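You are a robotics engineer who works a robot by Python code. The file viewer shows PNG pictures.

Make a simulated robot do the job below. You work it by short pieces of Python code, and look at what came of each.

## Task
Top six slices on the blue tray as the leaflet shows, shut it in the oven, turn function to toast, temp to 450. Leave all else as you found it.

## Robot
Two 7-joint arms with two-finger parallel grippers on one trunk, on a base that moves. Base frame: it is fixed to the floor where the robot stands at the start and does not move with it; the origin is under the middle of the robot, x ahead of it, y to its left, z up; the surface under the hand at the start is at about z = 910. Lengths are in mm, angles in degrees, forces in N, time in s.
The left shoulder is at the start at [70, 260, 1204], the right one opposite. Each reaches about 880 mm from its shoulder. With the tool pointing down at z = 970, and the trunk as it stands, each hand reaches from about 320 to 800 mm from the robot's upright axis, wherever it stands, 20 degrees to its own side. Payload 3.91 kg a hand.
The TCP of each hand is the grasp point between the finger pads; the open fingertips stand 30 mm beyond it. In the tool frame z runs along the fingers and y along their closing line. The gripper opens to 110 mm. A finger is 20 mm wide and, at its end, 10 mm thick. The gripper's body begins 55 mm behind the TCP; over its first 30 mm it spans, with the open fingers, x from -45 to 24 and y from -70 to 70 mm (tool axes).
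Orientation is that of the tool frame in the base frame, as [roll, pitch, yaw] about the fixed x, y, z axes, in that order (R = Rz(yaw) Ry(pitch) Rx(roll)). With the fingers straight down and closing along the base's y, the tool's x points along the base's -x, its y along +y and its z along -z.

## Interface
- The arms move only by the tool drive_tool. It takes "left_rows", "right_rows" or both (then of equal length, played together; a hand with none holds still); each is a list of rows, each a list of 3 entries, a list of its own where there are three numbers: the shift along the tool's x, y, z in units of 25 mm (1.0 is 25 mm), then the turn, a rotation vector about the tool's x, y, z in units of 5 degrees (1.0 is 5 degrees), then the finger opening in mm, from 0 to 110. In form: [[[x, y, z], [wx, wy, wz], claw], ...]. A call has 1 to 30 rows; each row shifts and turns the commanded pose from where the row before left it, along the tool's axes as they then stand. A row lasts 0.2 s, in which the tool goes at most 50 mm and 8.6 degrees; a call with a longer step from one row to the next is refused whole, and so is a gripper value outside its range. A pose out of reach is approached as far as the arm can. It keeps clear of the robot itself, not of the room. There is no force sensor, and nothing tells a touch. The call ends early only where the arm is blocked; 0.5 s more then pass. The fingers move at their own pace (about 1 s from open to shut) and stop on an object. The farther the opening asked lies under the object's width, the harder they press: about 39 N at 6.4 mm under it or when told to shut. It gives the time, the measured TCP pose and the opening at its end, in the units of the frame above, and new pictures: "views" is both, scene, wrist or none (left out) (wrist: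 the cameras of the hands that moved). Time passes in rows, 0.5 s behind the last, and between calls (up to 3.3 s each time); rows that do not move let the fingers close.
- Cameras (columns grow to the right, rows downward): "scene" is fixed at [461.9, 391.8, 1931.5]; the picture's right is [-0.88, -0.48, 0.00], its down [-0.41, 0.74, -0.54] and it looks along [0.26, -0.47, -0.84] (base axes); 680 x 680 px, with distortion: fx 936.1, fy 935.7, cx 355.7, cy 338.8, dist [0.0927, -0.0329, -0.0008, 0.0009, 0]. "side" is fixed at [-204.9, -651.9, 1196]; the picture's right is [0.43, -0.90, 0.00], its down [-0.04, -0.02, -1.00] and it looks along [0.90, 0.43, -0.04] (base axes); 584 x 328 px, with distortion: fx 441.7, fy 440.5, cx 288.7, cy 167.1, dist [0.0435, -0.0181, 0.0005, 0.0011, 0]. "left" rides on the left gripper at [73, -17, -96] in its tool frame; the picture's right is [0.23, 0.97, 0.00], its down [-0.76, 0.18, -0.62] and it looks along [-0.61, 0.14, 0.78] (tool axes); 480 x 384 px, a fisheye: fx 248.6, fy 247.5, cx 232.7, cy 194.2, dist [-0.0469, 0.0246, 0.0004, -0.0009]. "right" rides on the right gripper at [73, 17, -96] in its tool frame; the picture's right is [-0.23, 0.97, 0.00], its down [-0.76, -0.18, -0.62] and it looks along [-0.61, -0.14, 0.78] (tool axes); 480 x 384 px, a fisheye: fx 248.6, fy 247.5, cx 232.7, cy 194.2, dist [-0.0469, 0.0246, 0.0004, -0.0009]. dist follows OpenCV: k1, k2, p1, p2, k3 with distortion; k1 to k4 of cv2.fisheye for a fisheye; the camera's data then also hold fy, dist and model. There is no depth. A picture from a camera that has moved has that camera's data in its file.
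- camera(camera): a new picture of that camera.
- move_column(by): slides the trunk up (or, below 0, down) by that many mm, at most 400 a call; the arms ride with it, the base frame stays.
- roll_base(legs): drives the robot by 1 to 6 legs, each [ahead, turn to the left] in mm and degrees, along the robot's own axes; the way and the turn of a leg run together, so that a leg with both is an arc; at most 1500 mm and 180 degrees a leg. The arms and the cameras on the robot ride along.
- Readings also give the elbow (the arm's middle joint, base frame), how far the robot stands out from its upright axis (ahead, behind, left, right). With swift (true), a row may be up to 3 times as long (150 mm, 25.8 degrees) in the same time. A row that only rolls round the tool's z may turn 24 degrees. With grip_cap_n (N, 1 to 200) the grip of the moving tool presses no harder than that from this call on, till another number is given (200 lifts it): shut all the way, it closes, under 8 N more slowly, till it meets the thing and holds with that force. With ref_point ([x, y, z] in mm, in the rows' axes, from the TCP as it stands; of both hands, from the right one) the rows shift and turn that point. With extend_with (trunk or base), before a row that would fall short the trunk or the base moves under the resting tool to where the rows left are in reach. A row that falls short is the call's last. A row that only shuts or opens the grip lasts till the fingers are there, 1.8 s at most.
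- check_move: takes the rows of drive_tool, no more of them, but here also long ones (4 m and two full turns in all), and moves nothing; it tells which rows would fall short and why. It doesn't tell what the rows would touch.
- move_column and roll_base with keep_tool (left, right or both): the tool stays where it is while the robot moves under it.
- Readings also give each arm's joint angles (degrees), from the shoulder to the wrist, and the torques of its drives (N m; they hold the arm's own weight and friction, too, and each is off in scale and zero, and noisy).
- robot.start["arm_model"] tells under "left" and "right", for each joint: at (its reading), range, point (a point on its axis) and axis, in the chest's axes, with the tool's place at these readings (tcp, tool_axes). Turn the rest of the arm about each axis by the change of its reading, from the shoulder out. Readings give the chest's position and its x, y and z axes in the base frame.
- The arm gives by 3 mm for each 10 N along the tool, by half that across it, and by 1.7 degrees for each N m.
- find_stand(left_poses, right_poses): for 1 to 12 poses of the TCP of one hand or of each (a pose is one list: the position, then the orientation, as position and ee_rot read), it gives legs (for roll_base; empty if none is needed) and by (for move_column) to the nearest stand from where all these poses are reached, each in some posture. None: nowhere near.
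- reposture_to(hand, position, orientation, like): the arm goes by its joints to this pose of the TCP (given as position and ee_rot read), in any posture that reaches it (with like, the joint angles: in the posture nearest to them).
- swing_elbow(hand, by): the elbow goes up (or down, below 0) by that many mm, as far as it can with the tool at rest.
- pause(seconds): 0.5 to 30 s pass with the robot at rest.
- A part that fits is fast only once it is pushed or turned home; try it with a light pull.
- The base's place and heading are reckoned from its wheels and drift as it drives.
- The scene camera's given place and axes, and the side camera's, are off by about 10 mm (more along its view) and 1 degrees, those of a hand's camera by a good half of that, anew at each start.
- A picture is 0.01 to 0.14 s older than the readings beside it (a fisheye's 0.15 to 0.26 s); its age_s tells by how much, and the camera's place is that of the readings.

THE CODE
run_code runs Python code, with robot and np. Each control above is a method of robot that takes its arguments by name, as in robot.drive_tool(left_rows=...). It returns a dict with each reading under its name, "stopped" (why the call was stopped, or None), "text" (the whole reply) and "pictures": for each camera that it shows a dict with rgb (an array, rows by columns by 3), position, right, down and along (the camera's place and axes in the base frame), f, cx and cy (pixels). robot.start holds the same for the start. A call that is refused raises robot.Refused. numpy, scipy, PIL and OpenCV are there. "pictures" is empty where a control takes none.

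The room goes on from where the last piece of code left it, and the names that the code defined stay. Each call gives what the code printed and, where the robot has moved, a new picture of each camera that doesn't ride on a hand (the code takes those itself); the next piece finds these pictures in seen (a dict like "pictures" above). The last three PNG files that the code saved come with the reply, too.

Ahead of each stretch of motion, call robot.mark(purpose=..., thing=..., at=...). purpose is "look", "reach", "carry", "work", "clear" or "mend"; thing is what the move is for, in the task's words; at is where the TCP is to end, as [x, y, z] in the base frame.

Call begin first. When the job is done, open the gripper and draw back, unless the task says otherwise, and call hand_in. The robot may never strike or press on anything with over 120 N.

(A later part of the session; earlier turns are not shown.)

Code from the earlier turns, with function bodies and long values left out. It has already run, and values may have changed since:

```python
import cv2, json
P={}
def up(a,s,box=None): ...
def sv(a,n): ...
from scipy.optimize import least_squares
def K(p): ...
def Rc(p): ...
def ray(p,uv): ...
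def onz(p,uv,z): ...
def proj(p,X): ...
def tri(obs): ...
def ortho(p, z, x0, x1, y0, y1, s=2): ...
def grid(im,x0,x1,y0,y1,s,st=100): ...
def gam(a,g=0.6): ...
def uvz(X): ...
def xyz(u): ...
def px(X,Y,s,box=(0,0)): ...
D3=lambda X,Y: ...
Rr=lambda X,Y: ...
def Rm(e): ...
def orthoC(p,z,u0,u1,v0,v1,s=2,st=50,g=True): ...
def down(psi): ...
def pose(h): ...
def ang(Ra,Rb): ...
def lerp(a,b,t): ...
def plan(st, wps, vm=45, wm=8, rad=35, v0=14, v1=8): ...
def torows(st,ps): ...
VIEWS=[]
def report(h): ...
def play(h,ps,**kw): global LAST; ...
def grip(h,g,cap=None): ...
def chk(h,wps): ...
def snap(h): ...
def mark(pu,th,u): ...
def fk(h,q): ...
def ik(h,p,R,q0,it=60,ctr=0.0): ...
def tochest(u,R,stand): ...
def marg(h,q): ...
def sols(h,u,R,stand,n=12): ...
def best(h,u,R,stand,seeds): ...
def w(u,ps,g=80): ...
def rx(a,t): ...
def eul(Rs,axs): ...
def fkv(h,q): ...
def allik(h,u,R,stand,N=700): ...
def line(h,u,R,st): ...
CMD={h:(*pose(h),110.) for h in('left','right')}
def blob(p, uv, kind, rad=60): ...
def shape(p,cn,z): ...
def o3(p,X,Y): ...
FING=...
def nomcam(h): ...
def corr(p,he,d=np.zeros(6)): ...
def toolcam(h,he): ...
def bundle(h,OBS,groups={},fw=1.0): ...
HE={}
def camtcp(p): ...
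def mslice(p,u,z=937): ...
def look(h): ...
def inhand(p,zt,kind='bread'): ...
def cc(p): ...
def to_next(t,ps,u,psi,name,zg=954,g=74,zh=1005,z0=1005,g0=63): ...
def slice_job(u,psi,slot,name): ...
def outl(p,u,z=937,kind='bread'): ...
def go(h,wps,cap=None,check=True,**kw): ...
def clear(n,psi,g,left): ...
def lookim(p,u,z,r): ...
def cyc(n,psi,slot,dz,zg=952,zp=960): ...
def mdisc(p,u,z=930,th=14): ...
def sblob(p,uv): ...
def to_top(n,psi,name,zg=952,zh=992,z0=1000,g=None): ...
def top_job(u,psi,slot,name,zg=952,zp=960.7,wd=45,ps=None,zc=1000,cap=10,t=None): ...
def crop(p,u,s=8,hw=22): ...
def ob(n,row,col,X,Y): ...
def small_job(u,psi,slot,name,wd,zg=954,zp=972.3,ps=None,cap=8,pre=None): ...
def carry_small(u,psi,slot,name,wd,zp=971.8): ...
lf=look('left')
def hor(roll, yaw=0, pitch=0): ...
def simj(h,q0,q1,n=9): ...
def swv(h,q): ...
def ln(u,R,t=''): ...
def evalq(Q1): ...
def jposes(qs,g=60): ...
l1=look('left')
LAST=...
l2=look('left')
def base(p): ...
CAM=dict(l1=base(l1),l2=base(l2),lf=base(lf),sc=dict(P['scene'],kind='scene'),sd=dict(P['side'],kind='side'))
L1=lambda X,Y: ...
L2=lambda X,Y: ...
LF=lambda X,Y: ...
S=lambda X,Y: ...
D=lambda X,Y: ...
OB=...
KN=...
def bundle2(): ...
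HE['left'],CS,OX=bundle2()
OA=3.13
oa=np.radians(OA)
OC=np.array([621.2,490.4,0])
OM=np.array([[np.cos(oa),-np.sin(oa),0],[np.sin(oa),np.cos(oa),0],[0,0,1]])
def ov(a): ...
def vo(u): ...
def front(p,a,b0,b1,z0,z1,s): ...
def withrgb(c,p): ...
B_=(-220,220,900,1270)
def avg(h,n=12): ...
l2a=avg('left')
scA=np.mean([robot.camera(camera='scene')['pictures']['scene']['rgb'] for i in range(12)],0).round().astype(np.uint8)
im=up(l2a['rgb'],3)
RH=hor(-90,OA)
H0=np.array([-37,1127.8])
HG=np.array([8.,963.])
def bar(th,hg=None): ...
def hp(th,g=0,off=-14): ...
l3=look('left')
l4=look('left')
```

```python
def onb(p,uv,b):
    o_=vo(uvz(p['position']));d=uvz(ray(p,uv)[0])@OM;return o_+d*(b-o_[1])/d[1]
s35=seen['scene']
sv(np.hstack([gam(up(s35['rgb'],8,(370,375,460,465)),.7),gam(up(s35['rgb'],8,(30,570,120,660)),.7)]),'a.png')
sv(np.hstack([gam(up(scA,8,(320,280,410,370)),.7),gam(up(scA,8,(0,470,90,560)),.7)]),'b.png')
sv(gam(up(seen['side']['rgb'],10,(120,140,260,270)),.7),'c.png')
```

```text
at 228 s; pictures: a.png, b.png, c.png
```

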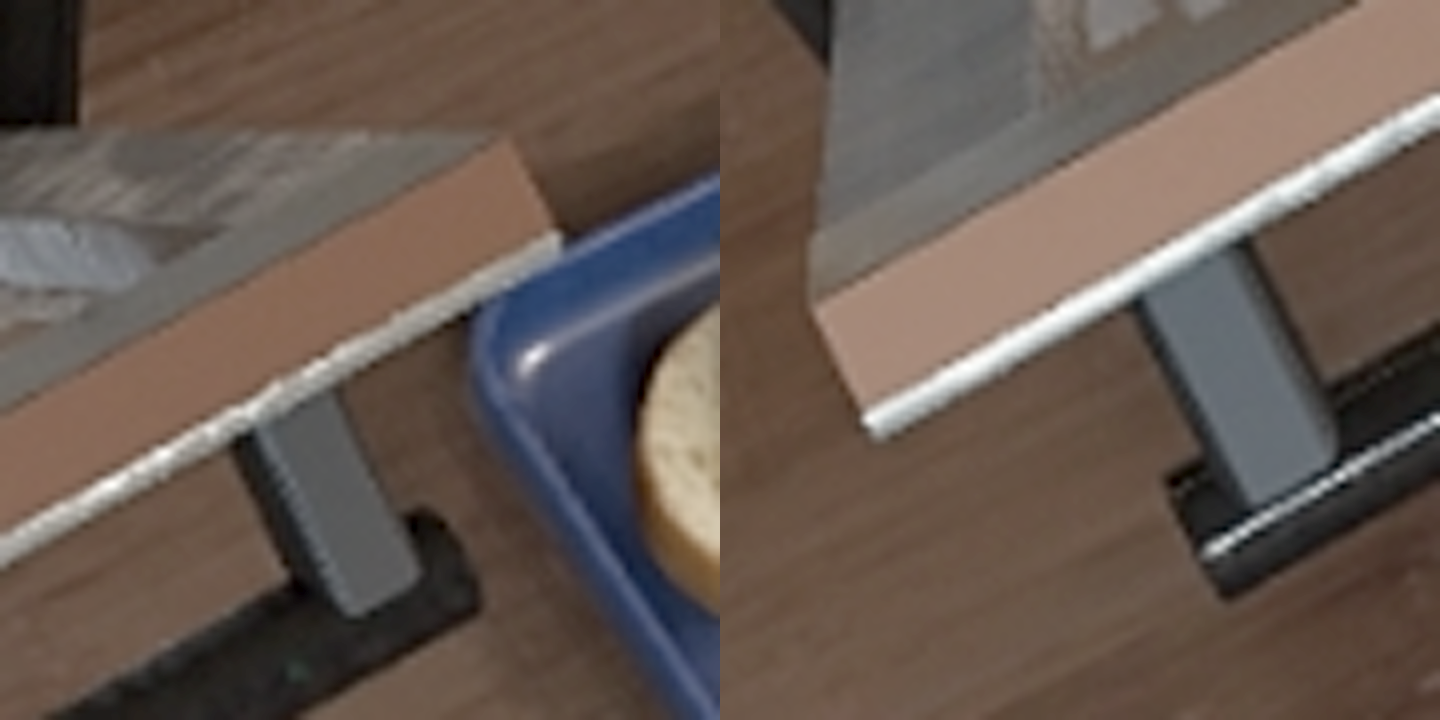

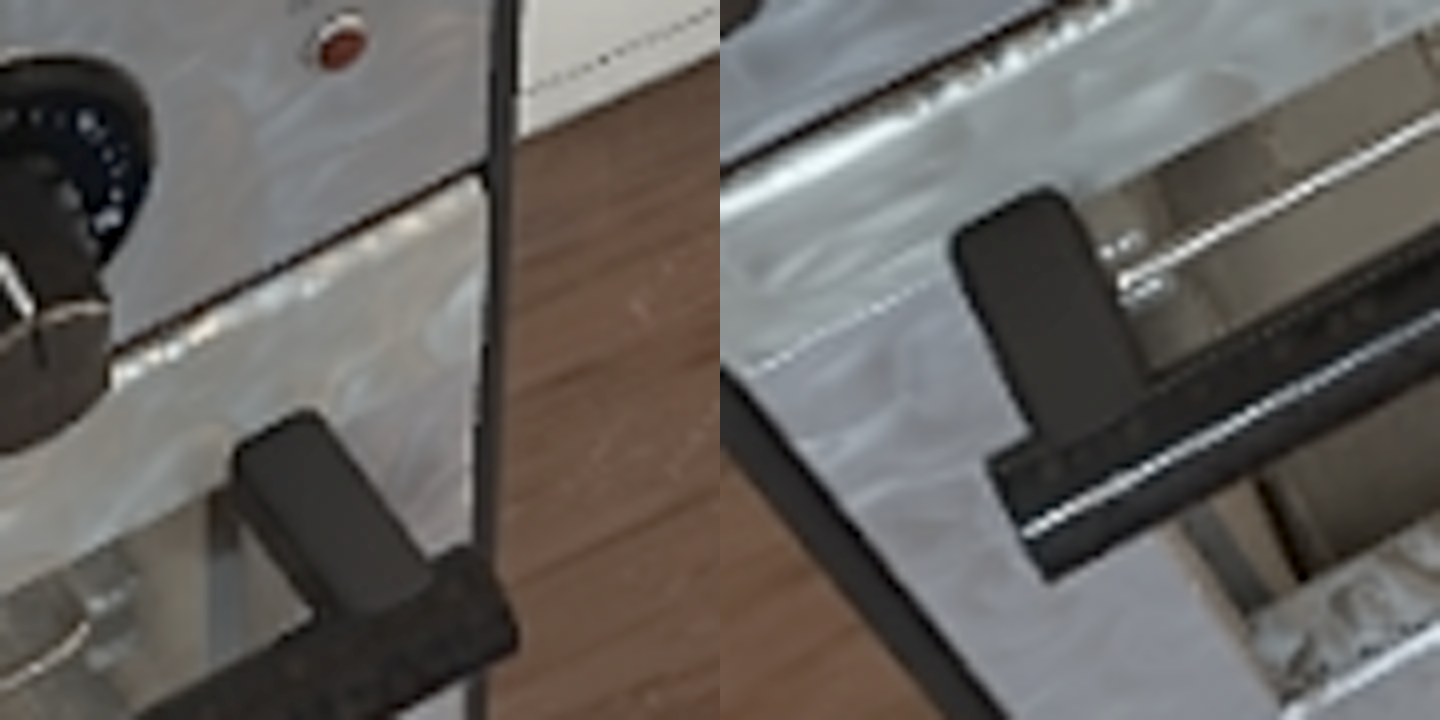

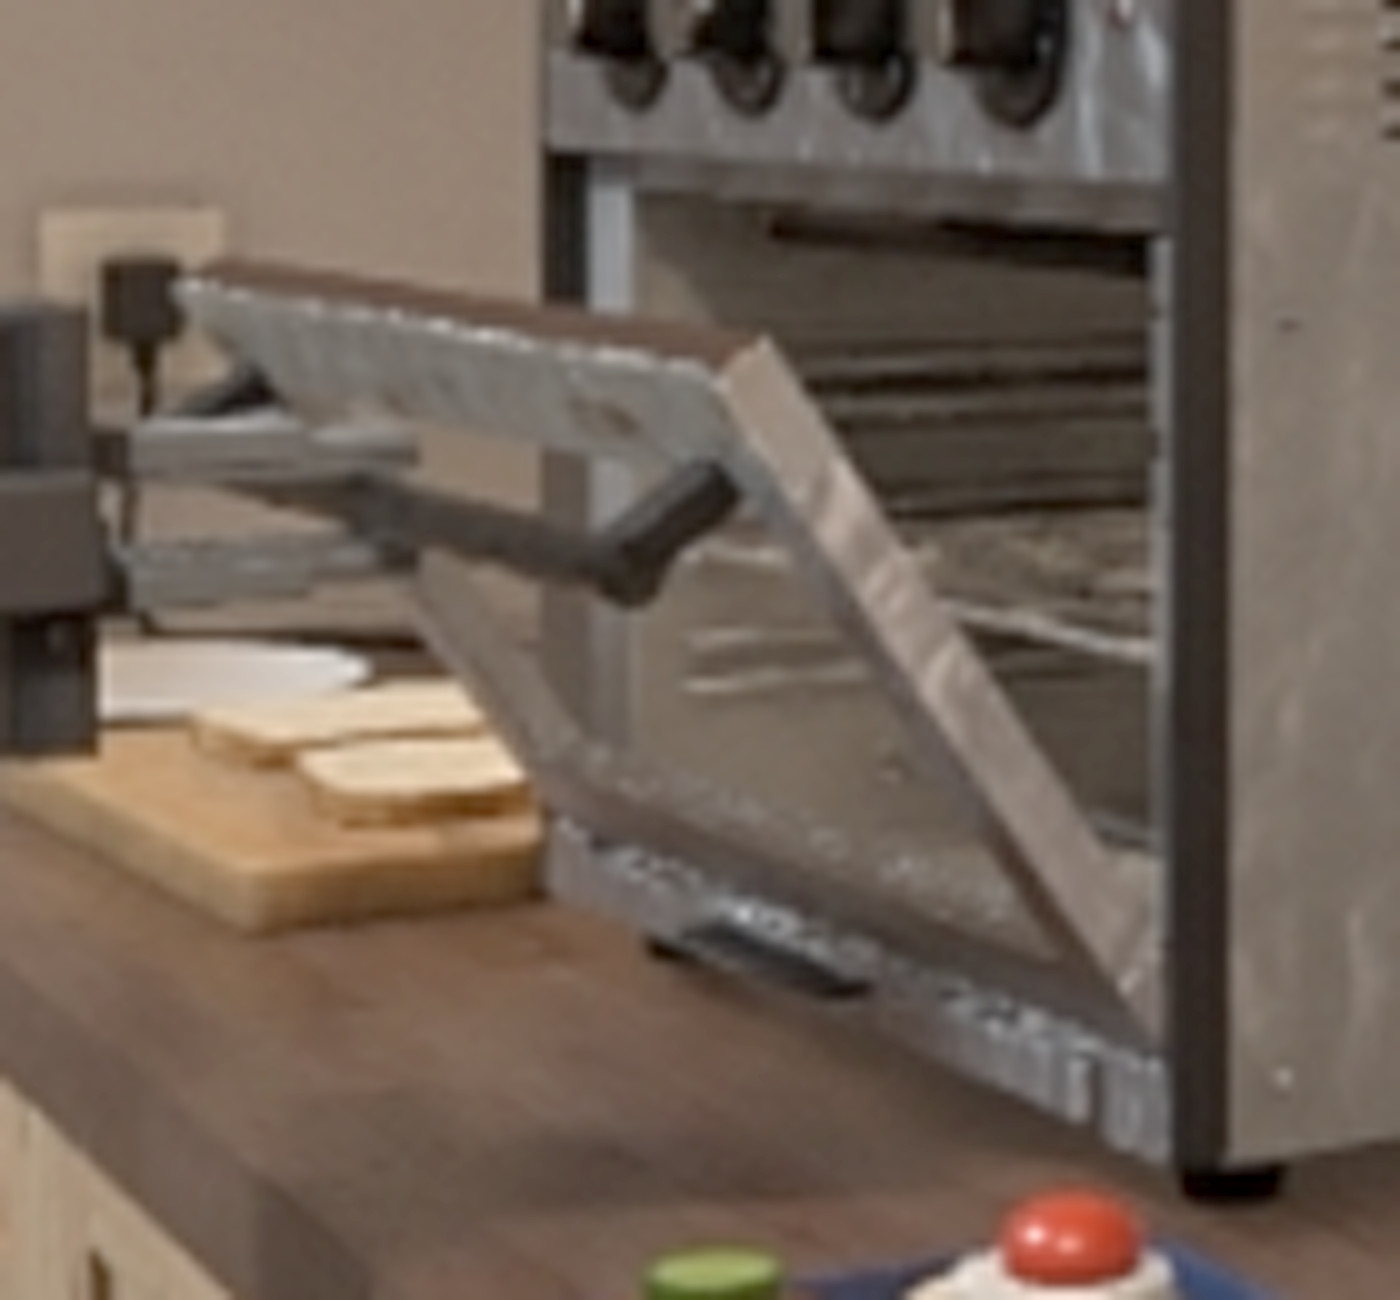

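```python
sdp=lambda X,Y:px(X,Y,10,(120,140))
A1=onb(CS['sd'],sdp(712,383),-198);A2=onb(CS['sd'],sdp(765,335),-198);A3=onb(CS['sd'],sdp(1160,1040),-198);Hh=onb(CS['sd'],sdp(630,578),-177)
print(A1,A2,A3,Hh,'angle',np.degrees(np.arctan2(A3[0]-A1[0],A1[2]-A3[2])))
T1=vo(uvz(tri([(CS['sd'],sdp(712,383)),(CS['sc'],px(563,245,8,(370,375)))])[0]));T2=vo(uvz(tri([(CS['sd'],sdp(630,578)),(CS['sc'],px(450,560,8,(370,375)))])[0]))
T3=vo(uvz(tri([(CS['sd'],sdp(175,288)),(CS['sc'],px(875-720,436,8,(30,570)))])[0]));print(T1,T2,T3)
print('tcp',vo(uvz(l4['tcp'])),vo(uvz(camtcp(l4)[0])),'start',vo(uvz(l3['tcp'])),vo(uvz(camtcp(l3)[0])))
P0=np.array([[-.5,1158.4],[-37,1127.6]]);P1=np.array([T1[[0,2]],T2[[0,2]]])
for th in(33,34,35,36):
    t=np.radians(th);Rr_=np.array([[np.cos(t),-np.sin(t)],[np.sin(t),np.cos(t)]]);print(th,[np.linalg.solve(np.eye(2)-Rr_,p1-Rr_@p0) for p0,p1 in zip(P0,P1)])
```

```text
[-113.  -198.  1117.3] [-100.7 -198.  1127.6] [  -0.8 -198.   958.3] [-123.4 -177.  1072.6] angle 35.22857614258841
[-111.4 -197.3 1117.8] [-122.2 -177.5 1073.2] [-113.5  195.4 1121.1]
tcp [-138.8    0.9 1075.6] [-138.9    2.  1076.8] start [ -49.7    1.1 1127.5] [ -50.7    1.8 1129.9]
33 [array([ 12.6, 950.8]), array([ 12.2, 956.5])]
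34 [array([ 10.4, 956.7]), array([  9.3, 961. ])]
35 [array([  8.4, 962.2]), array([  6.6, 965.2])]
36 [array([  6.5, 967.4]), array([  4.1, 969.2])]
at 228 s; pictures: none, as the robot has not moved
```

```python
HG=np.array([8.,962.])
go('left',[hp(t) for t in(40,45,50,55,60,65,70,76)],rad=0,vm=16,v0=8,v1=5);print(LAST['left_joint torques'])
l5=look('left');sv(gam(up(l5['rgb'],2),.7),'b.png')
```

```text
left t 230.4 uvz [443.3 481.9 959.5] err [-0.4  1.2  1.1] 0.2deg grip 15.7 J [24.3, 29.5, -58.3, 79.5, 21.3, 5.8, -49.0] elb [ -38.6  478.2 1059.6] stop None
[22.24, 3.94, 5.32, 6.51, 0.82, 0.84, -0.15]
  cam-tcp err [0.8 2.2 2.1] rot [0.08, -0.29, 0.16]
at 230 s; pictures: scene, side, b.png
```

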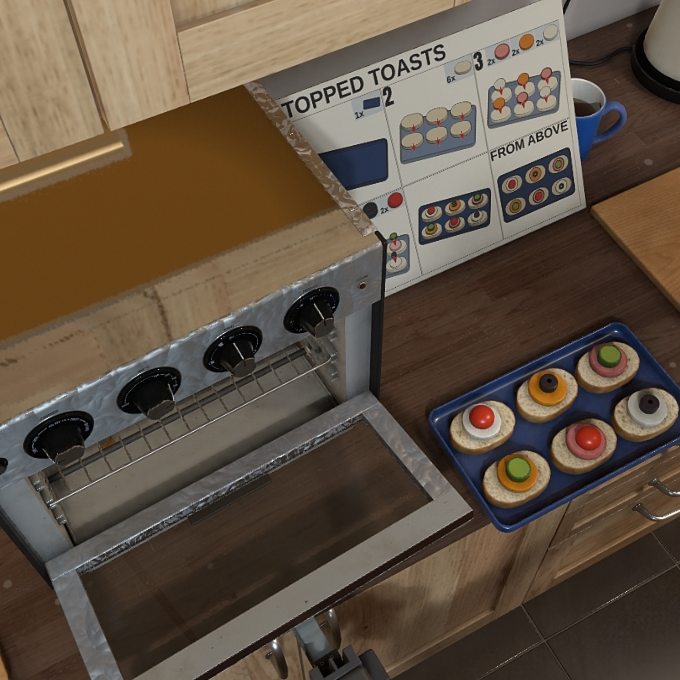

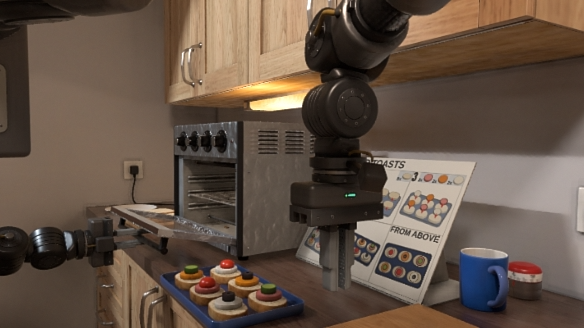

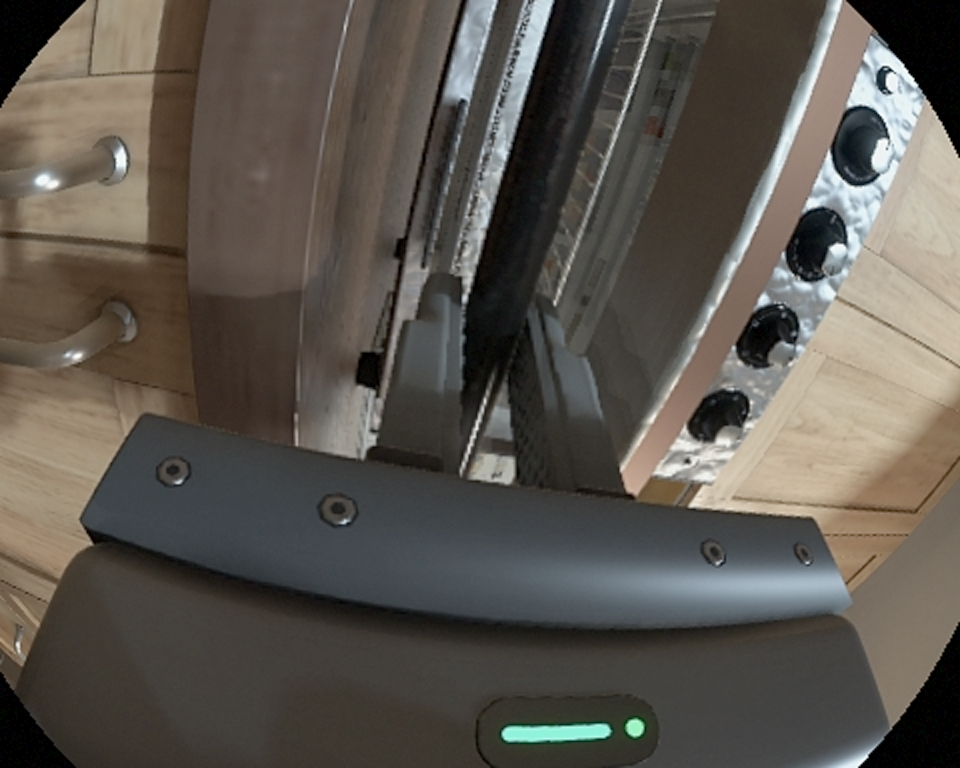

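```python
go('left',[hp(84)],vm=10,v0=5,v1=4);print(LAST['left_joint torques'])
mark('clear','oven door',ov((-260,0,940)))
grip('left',23);print(LAST['left_joint torques'])
l5=look('left');sv(gam(up(l5['rgb'],2),.7),'b.png')
```

```text
left t 231.5 uvz [446.9 482.5 935. ] err [1.  1.6 0.4] 0.1deg grip 15.7 J [24.1, 27.0, -58.3, 73.6, 21.7, 9.9, -48.8] elb [ -25.   469.9 1053.2] stop None
[21.15, 3.86, 4.06, 5.81, 1.03, 0.95, -0.07]
left t 232.4 uvz [446.6 481.  933.9] err [ 0.7  0.2 -0.7] 0.1deg grip 22.5 J [24.0, 26.9, -58.4, 73.5, 21.8, 10.0, -48.9] elb [ -26.9  465.9 1051.3] stop None
[23.14, 5.71, 5.99, 5.63, 1.4, 0.58, -0.08]
  cam-tcp err [ 0.4 -0.4  1.1] rot [-0.03, -0.1, -0.04]
at 232 s; pictures: scene, side, b.png
```

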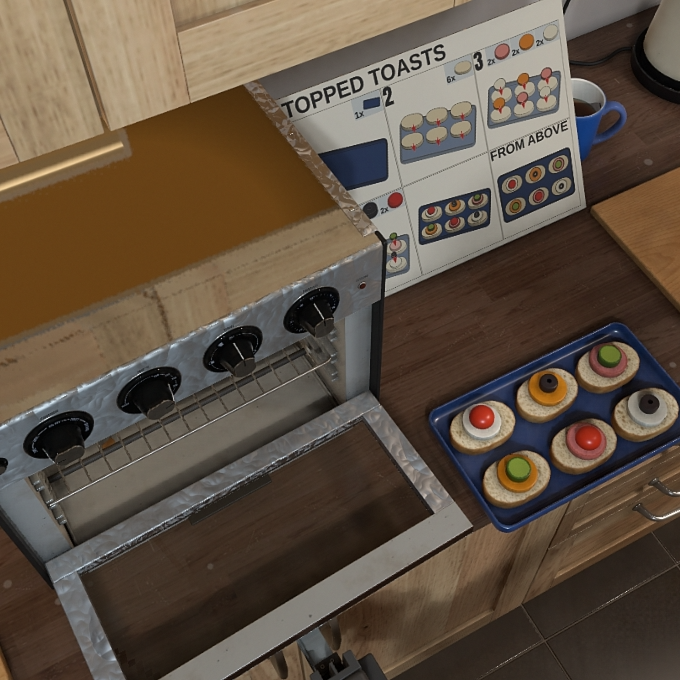

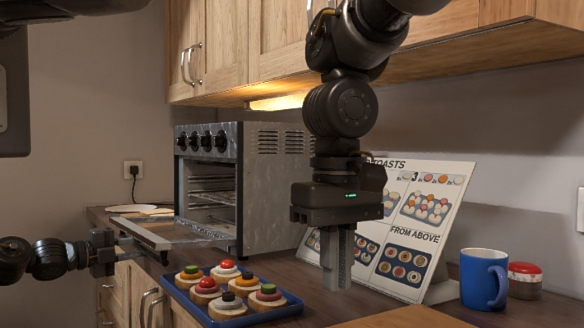

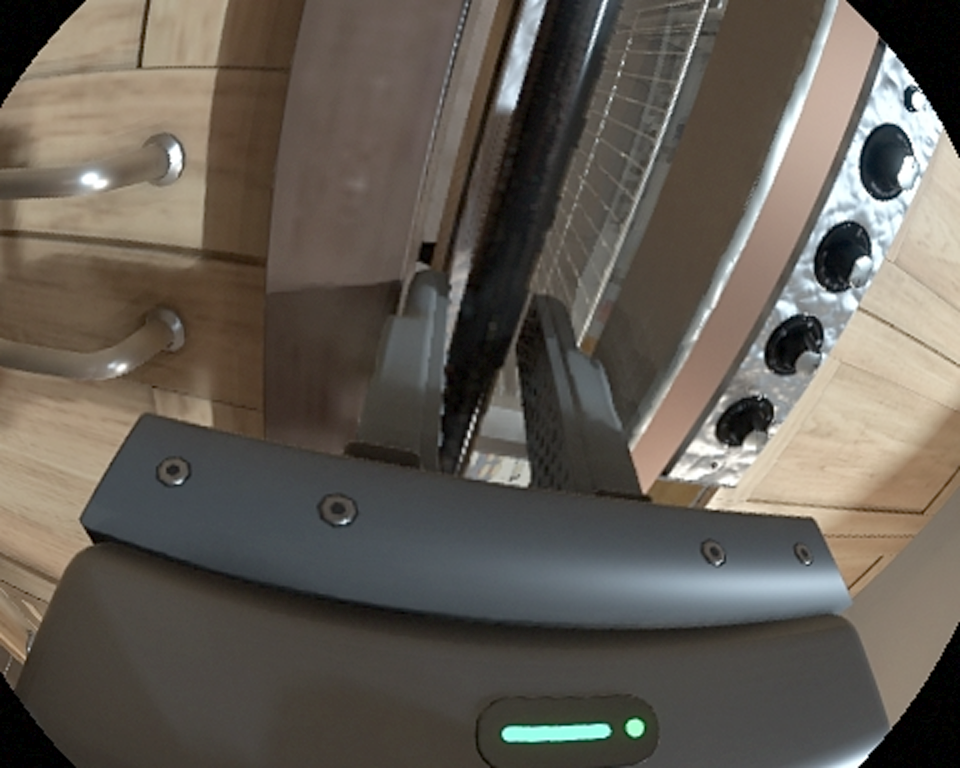

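```python
l6=look('left')
sv(np.hstack([gam(up(p['rgb'],4,(180,20,320,250)),.6) for p in (l3,VIEWS[-3],l6)]),'a.png')
print([uvz(p['tcp']) for p in VIEWS[-3:]])
```

```text
cam-tcp err [ 0.4 -0.4  1.1] rot [-0.03, -0.1, -0.04]
[array([443.3, 481.9, 959.5]), array([446.6, 481. , 933.9]), array([446.6, 481. , 933.9])]
at 232 s; pictures: a.png
```

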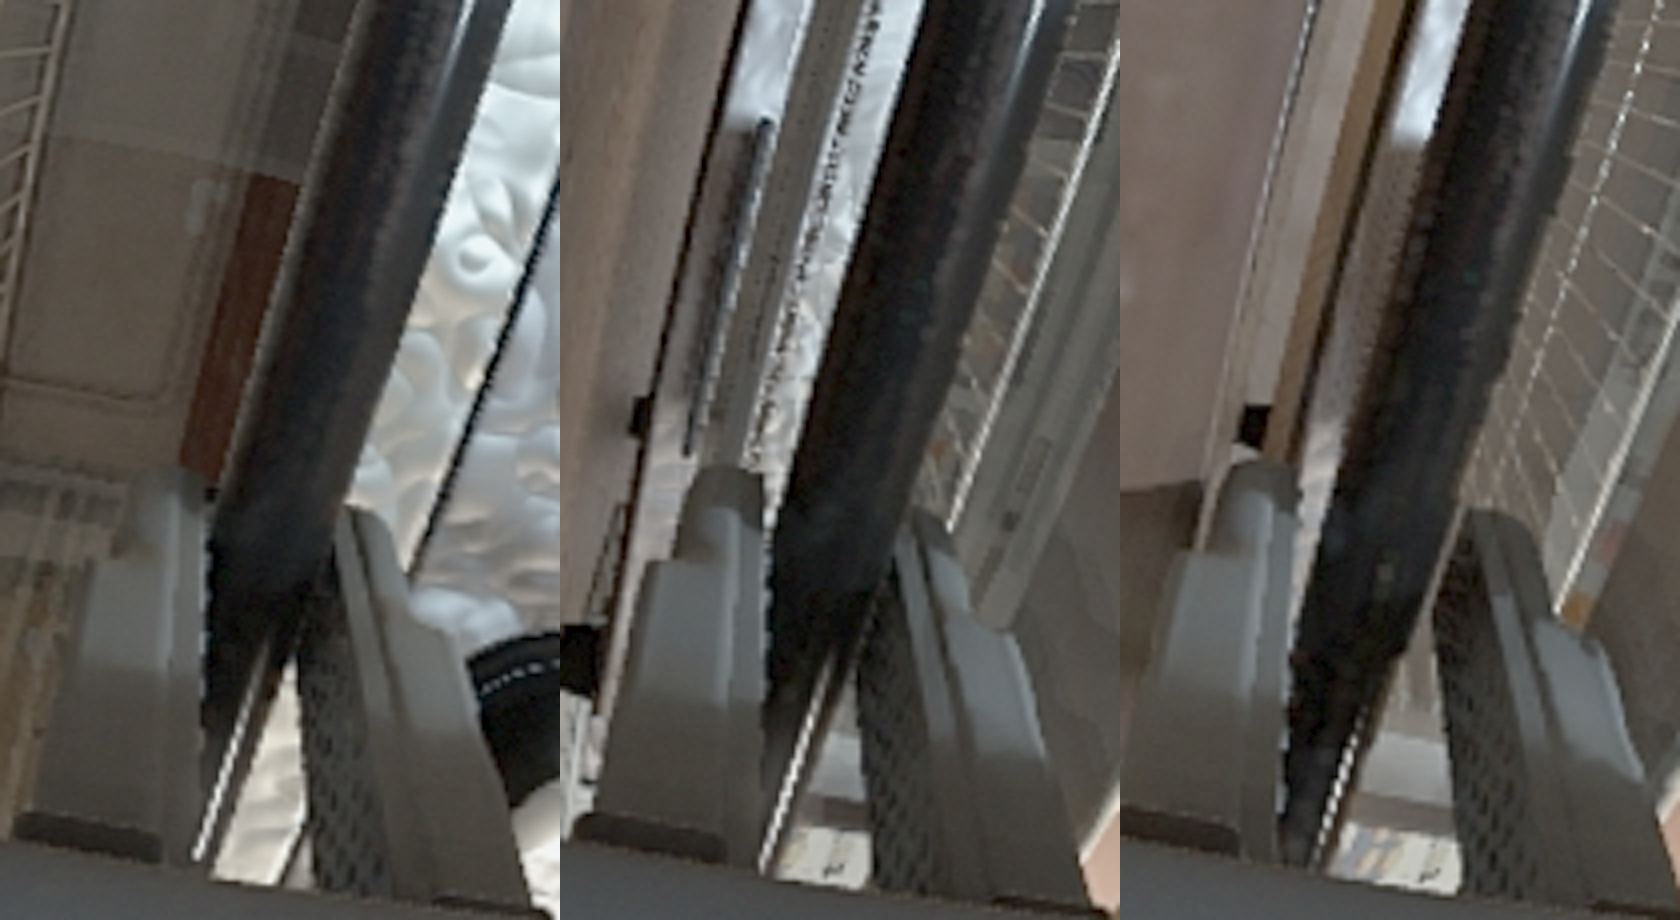

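```python
RT=hor(-90,0)
t0_=uvz(CMD['left'][0])
mark('reach','blue tray',(422.5,96.5,917))
go('left',[((365,t0_[1]-4,t0_[2]),RH,23),((350,220,935),RT,44),((372,96.5,918),RT,46)],rad=40,v0=10)
l7=look('left');sv(gam(up(l7['rgb'],3),.7),'a.png')
```

```text
left t 235.4 uvz [372.5  95.4 919.7] err [ 0.5 -1.1  1.7] 0.1deg grip 45.8 J [0.4, 1.9, -75.3, 85.0, 43.0, 4.3, -84.8] elb [-60.4 246.1 981.6] stop None
  cam-tcp err [ 1.5 -1.1  2.5] rot [-0.04, 0.02, 0.11]
at 235 s; pictures: scene, side, a.png
```

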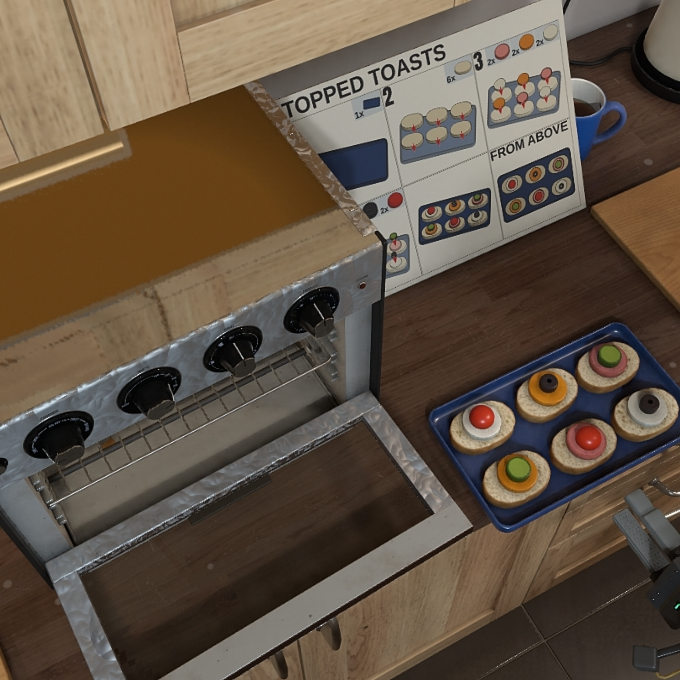

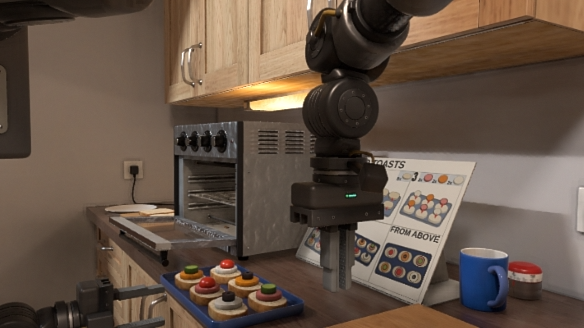

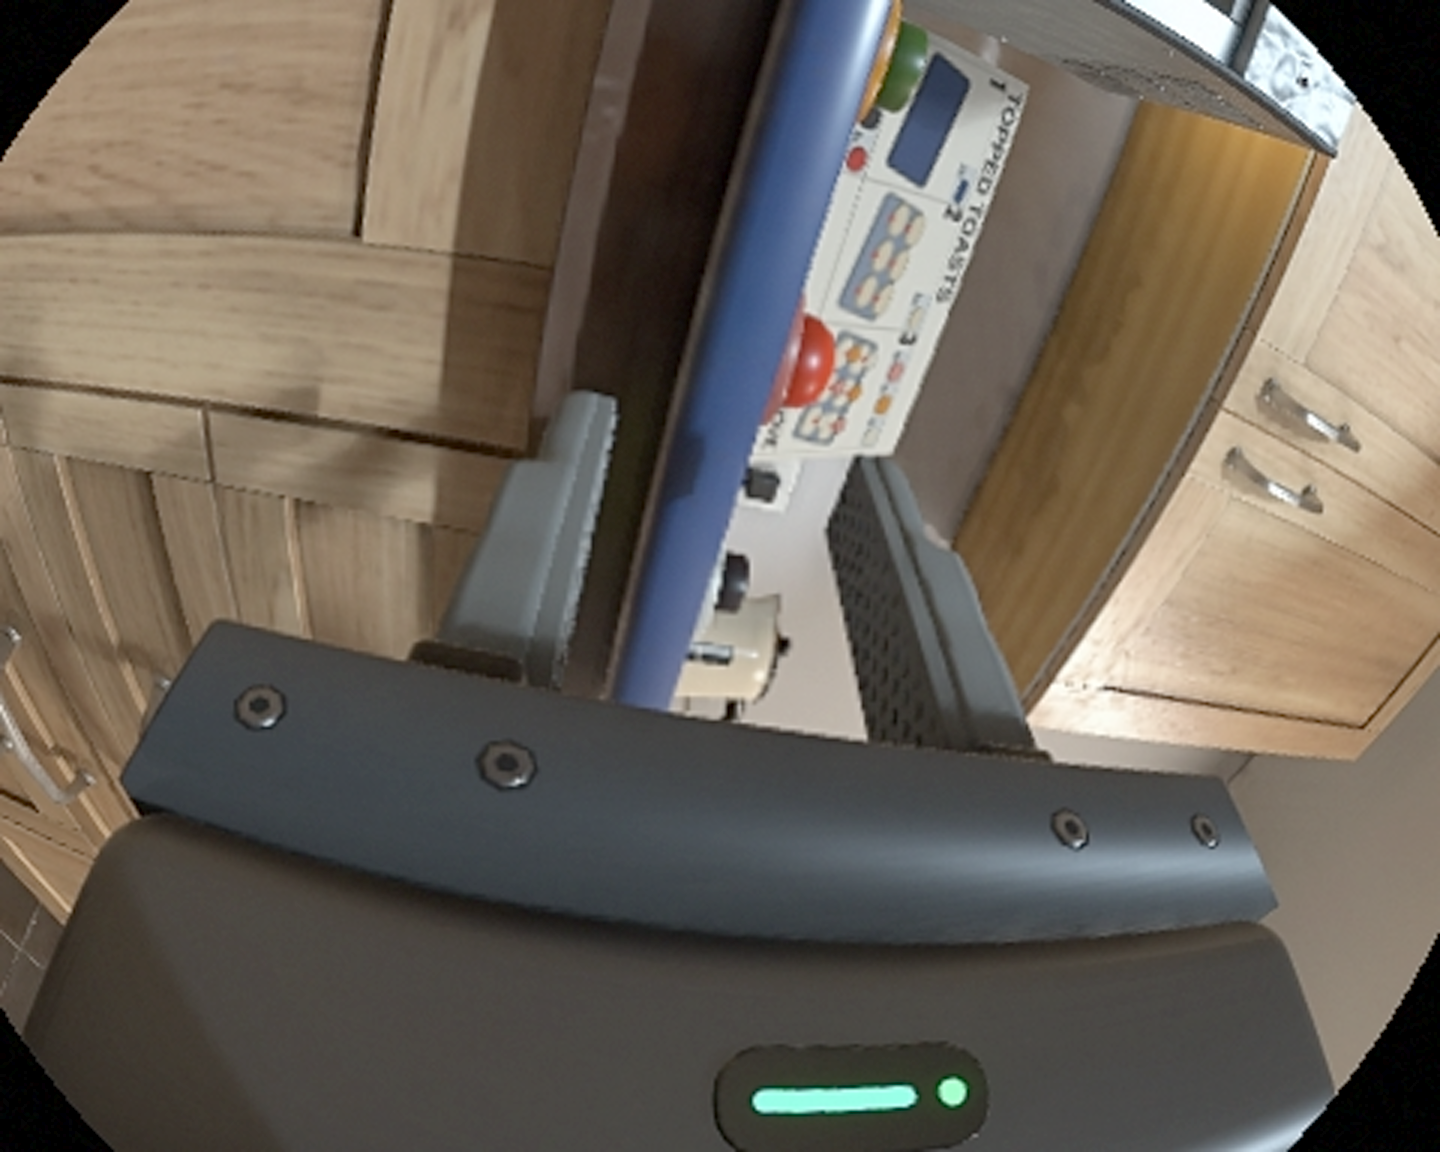

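```python
def onu(p,uv,u):
    o_=uvz(p['position']);d=uvz(ray(p,uv)[0]);return o_+d*(u-o_[0])/d[0]
q=cc(l7);print(uvz(q['position']))
for nm,uv,u in[('top',(858,130),434.5),('top',(803,295),434.5),('top',(753,445),434.5),('top',(690,640),434.5),('bot',(756,130),436),('bot',(706,295),436),('bot',(670,445),436),('bot',(626,640),436),('cnt',(698,295),469),('cnt',(662,445),469),('tomato top',(835,360),481.5)]:
    print(nm,onu(q,px(*uv,3),u))
def frontu(p,u,v0,v1,z0,z1,s):
    vs=v1-np.arange(int((v1-v0)*s))/s;zs=z1-np.arange(int((z1-z0)*s))/s;ZZ,VV=np.meshgrid(zs,vs,indexing='ij')
    uv=proj(p,xyz(np.c_[np.full(ZZ.size,u),VV.ravel(),ZZ.ravel()])).reshape(*ZZ.shape,2).astype(np.float32)
    im=gam(cv2.remap(p['rgb'],uv[...,0],uv[...,1],cv2.INTER_CUBIC),.7);return (.75*im+.25*grid(im,z0,z1,v0,v1,s,10)).astype(np.uint8)
sv(np.vstack([frontu(q,434,20,200,890,960,8),frontu(q,481.5,20,200,890,960,8)]),'a.png')
chk('left',[((422,96.5,917),RT,0),((422,96.5,1000),RT,0),((400,96.5,1065),RT,0),((400,480,1065),RH,0),(ov((-10,0,1055)),RH,0)])
```

```text
[276.7 162.8 898.3]
top [434.5 164.6 929.9]
top [434.5 125.1 929.3]
top [434.5  86.  928.7]
top [434.5  21.3 928.5]
bot [436.  158.3 910. ]
bot [436.  119.3 909.1]
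bot [436.   80.5 909.7]
bot [436.   15.4 910.7]
cnt [469.  109.7 909.3]
cnt [469.   62.9 909.8]
tomato top [481.5  97.  953.5]
every row is in reach
at 235 s; pictures: scene, side, a.png
```

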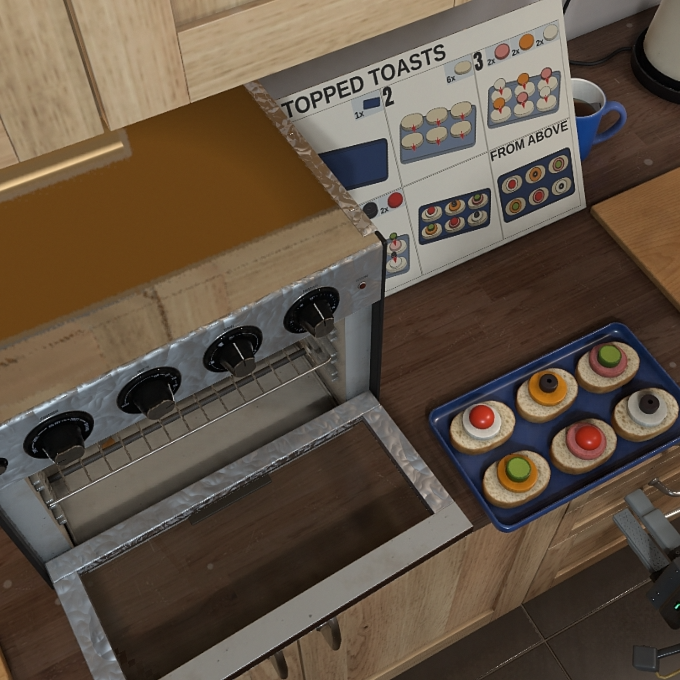

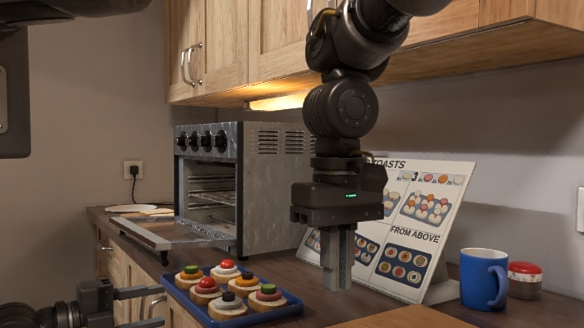

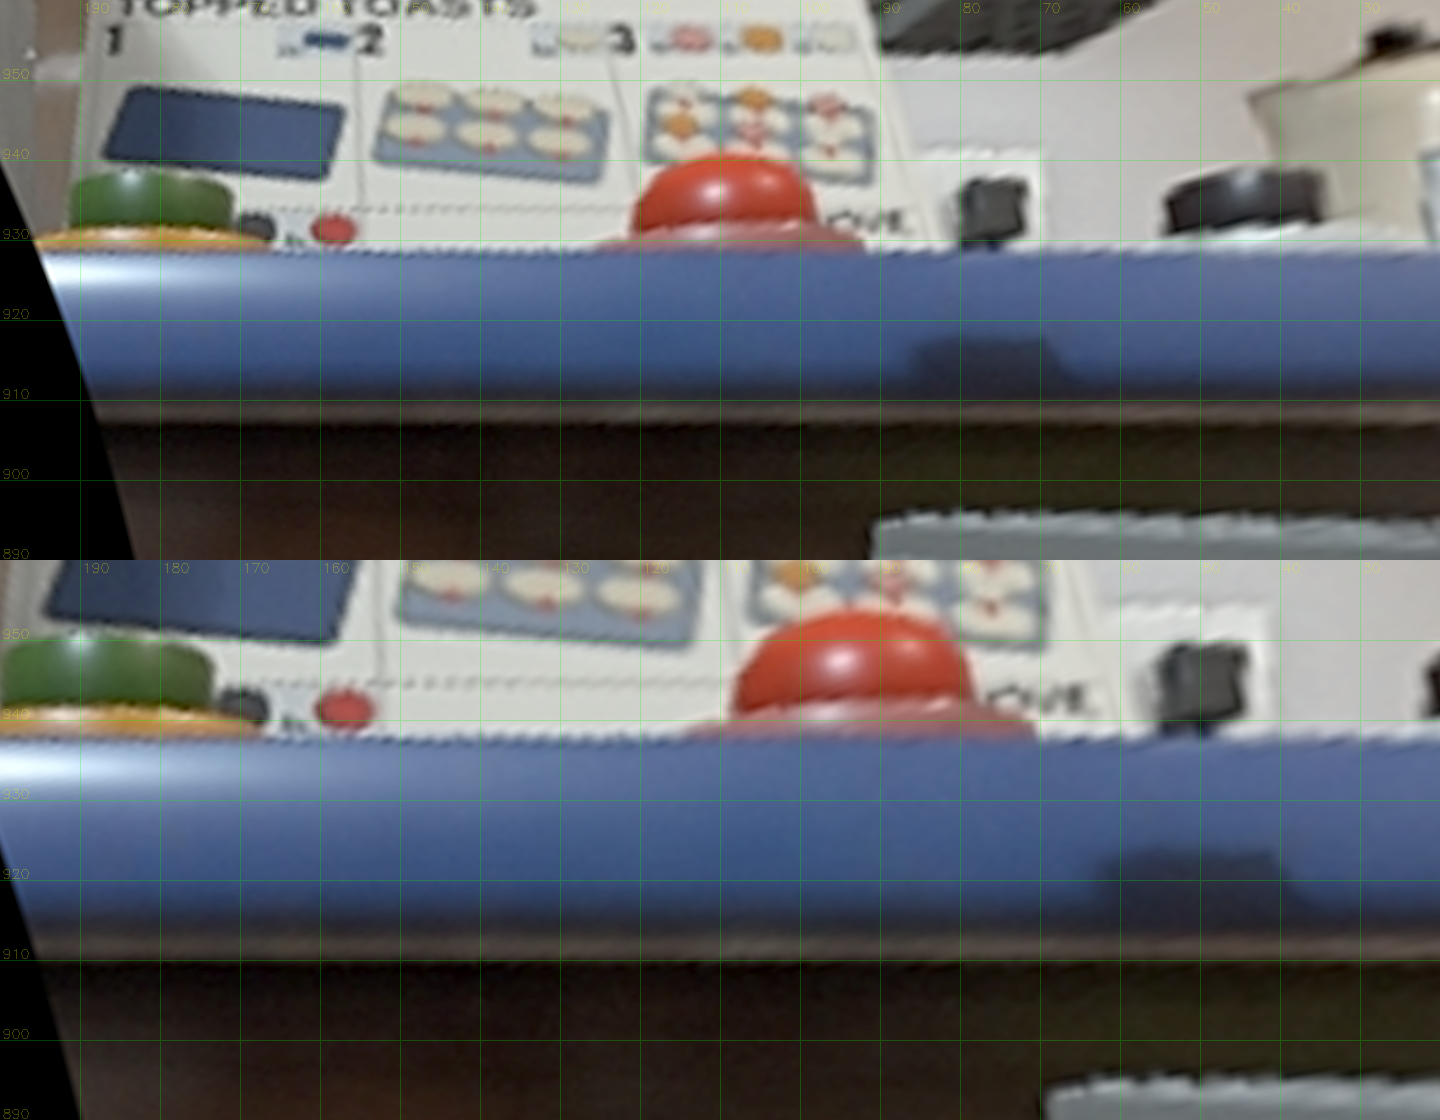

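```python
go('left',[((419.5,96.5,917.8),RT,34)],vm=20,v1=4,cap=200)
l8=look('left');sv(gam(up(l8['rgb'],3),.7),'a.png')
s8=robot.camera(camera='scene')['pictures']['scene'];sv(gam(up(s8['rgb'],6,(520,390,680,560)),.7),'b.png')
q=dict(CS['sc'],rgb=s8['rgb']);sv(np.hstack([gam(orthoC(q,z,400,520,40,160,6,st=10),.7) for z in(928.7,945)]),'c.png')
```

```text
left t 237.0 uvz [419.6  96.8 917.9] err [0.1 0.3 0.1] 0.1deg grip 33.8 J [4.5, -2.7, -72.6, 77.6, 40.3, 4.3, -81.8] elb [-21.  237.4 987.6] stop None
  cam-tcp err [ 0.1 -0.4  1.4] rot [-0.12, -0.01, 0.1]
at 237 s; pictures: scene, side, a.png, b.png, c.png
```

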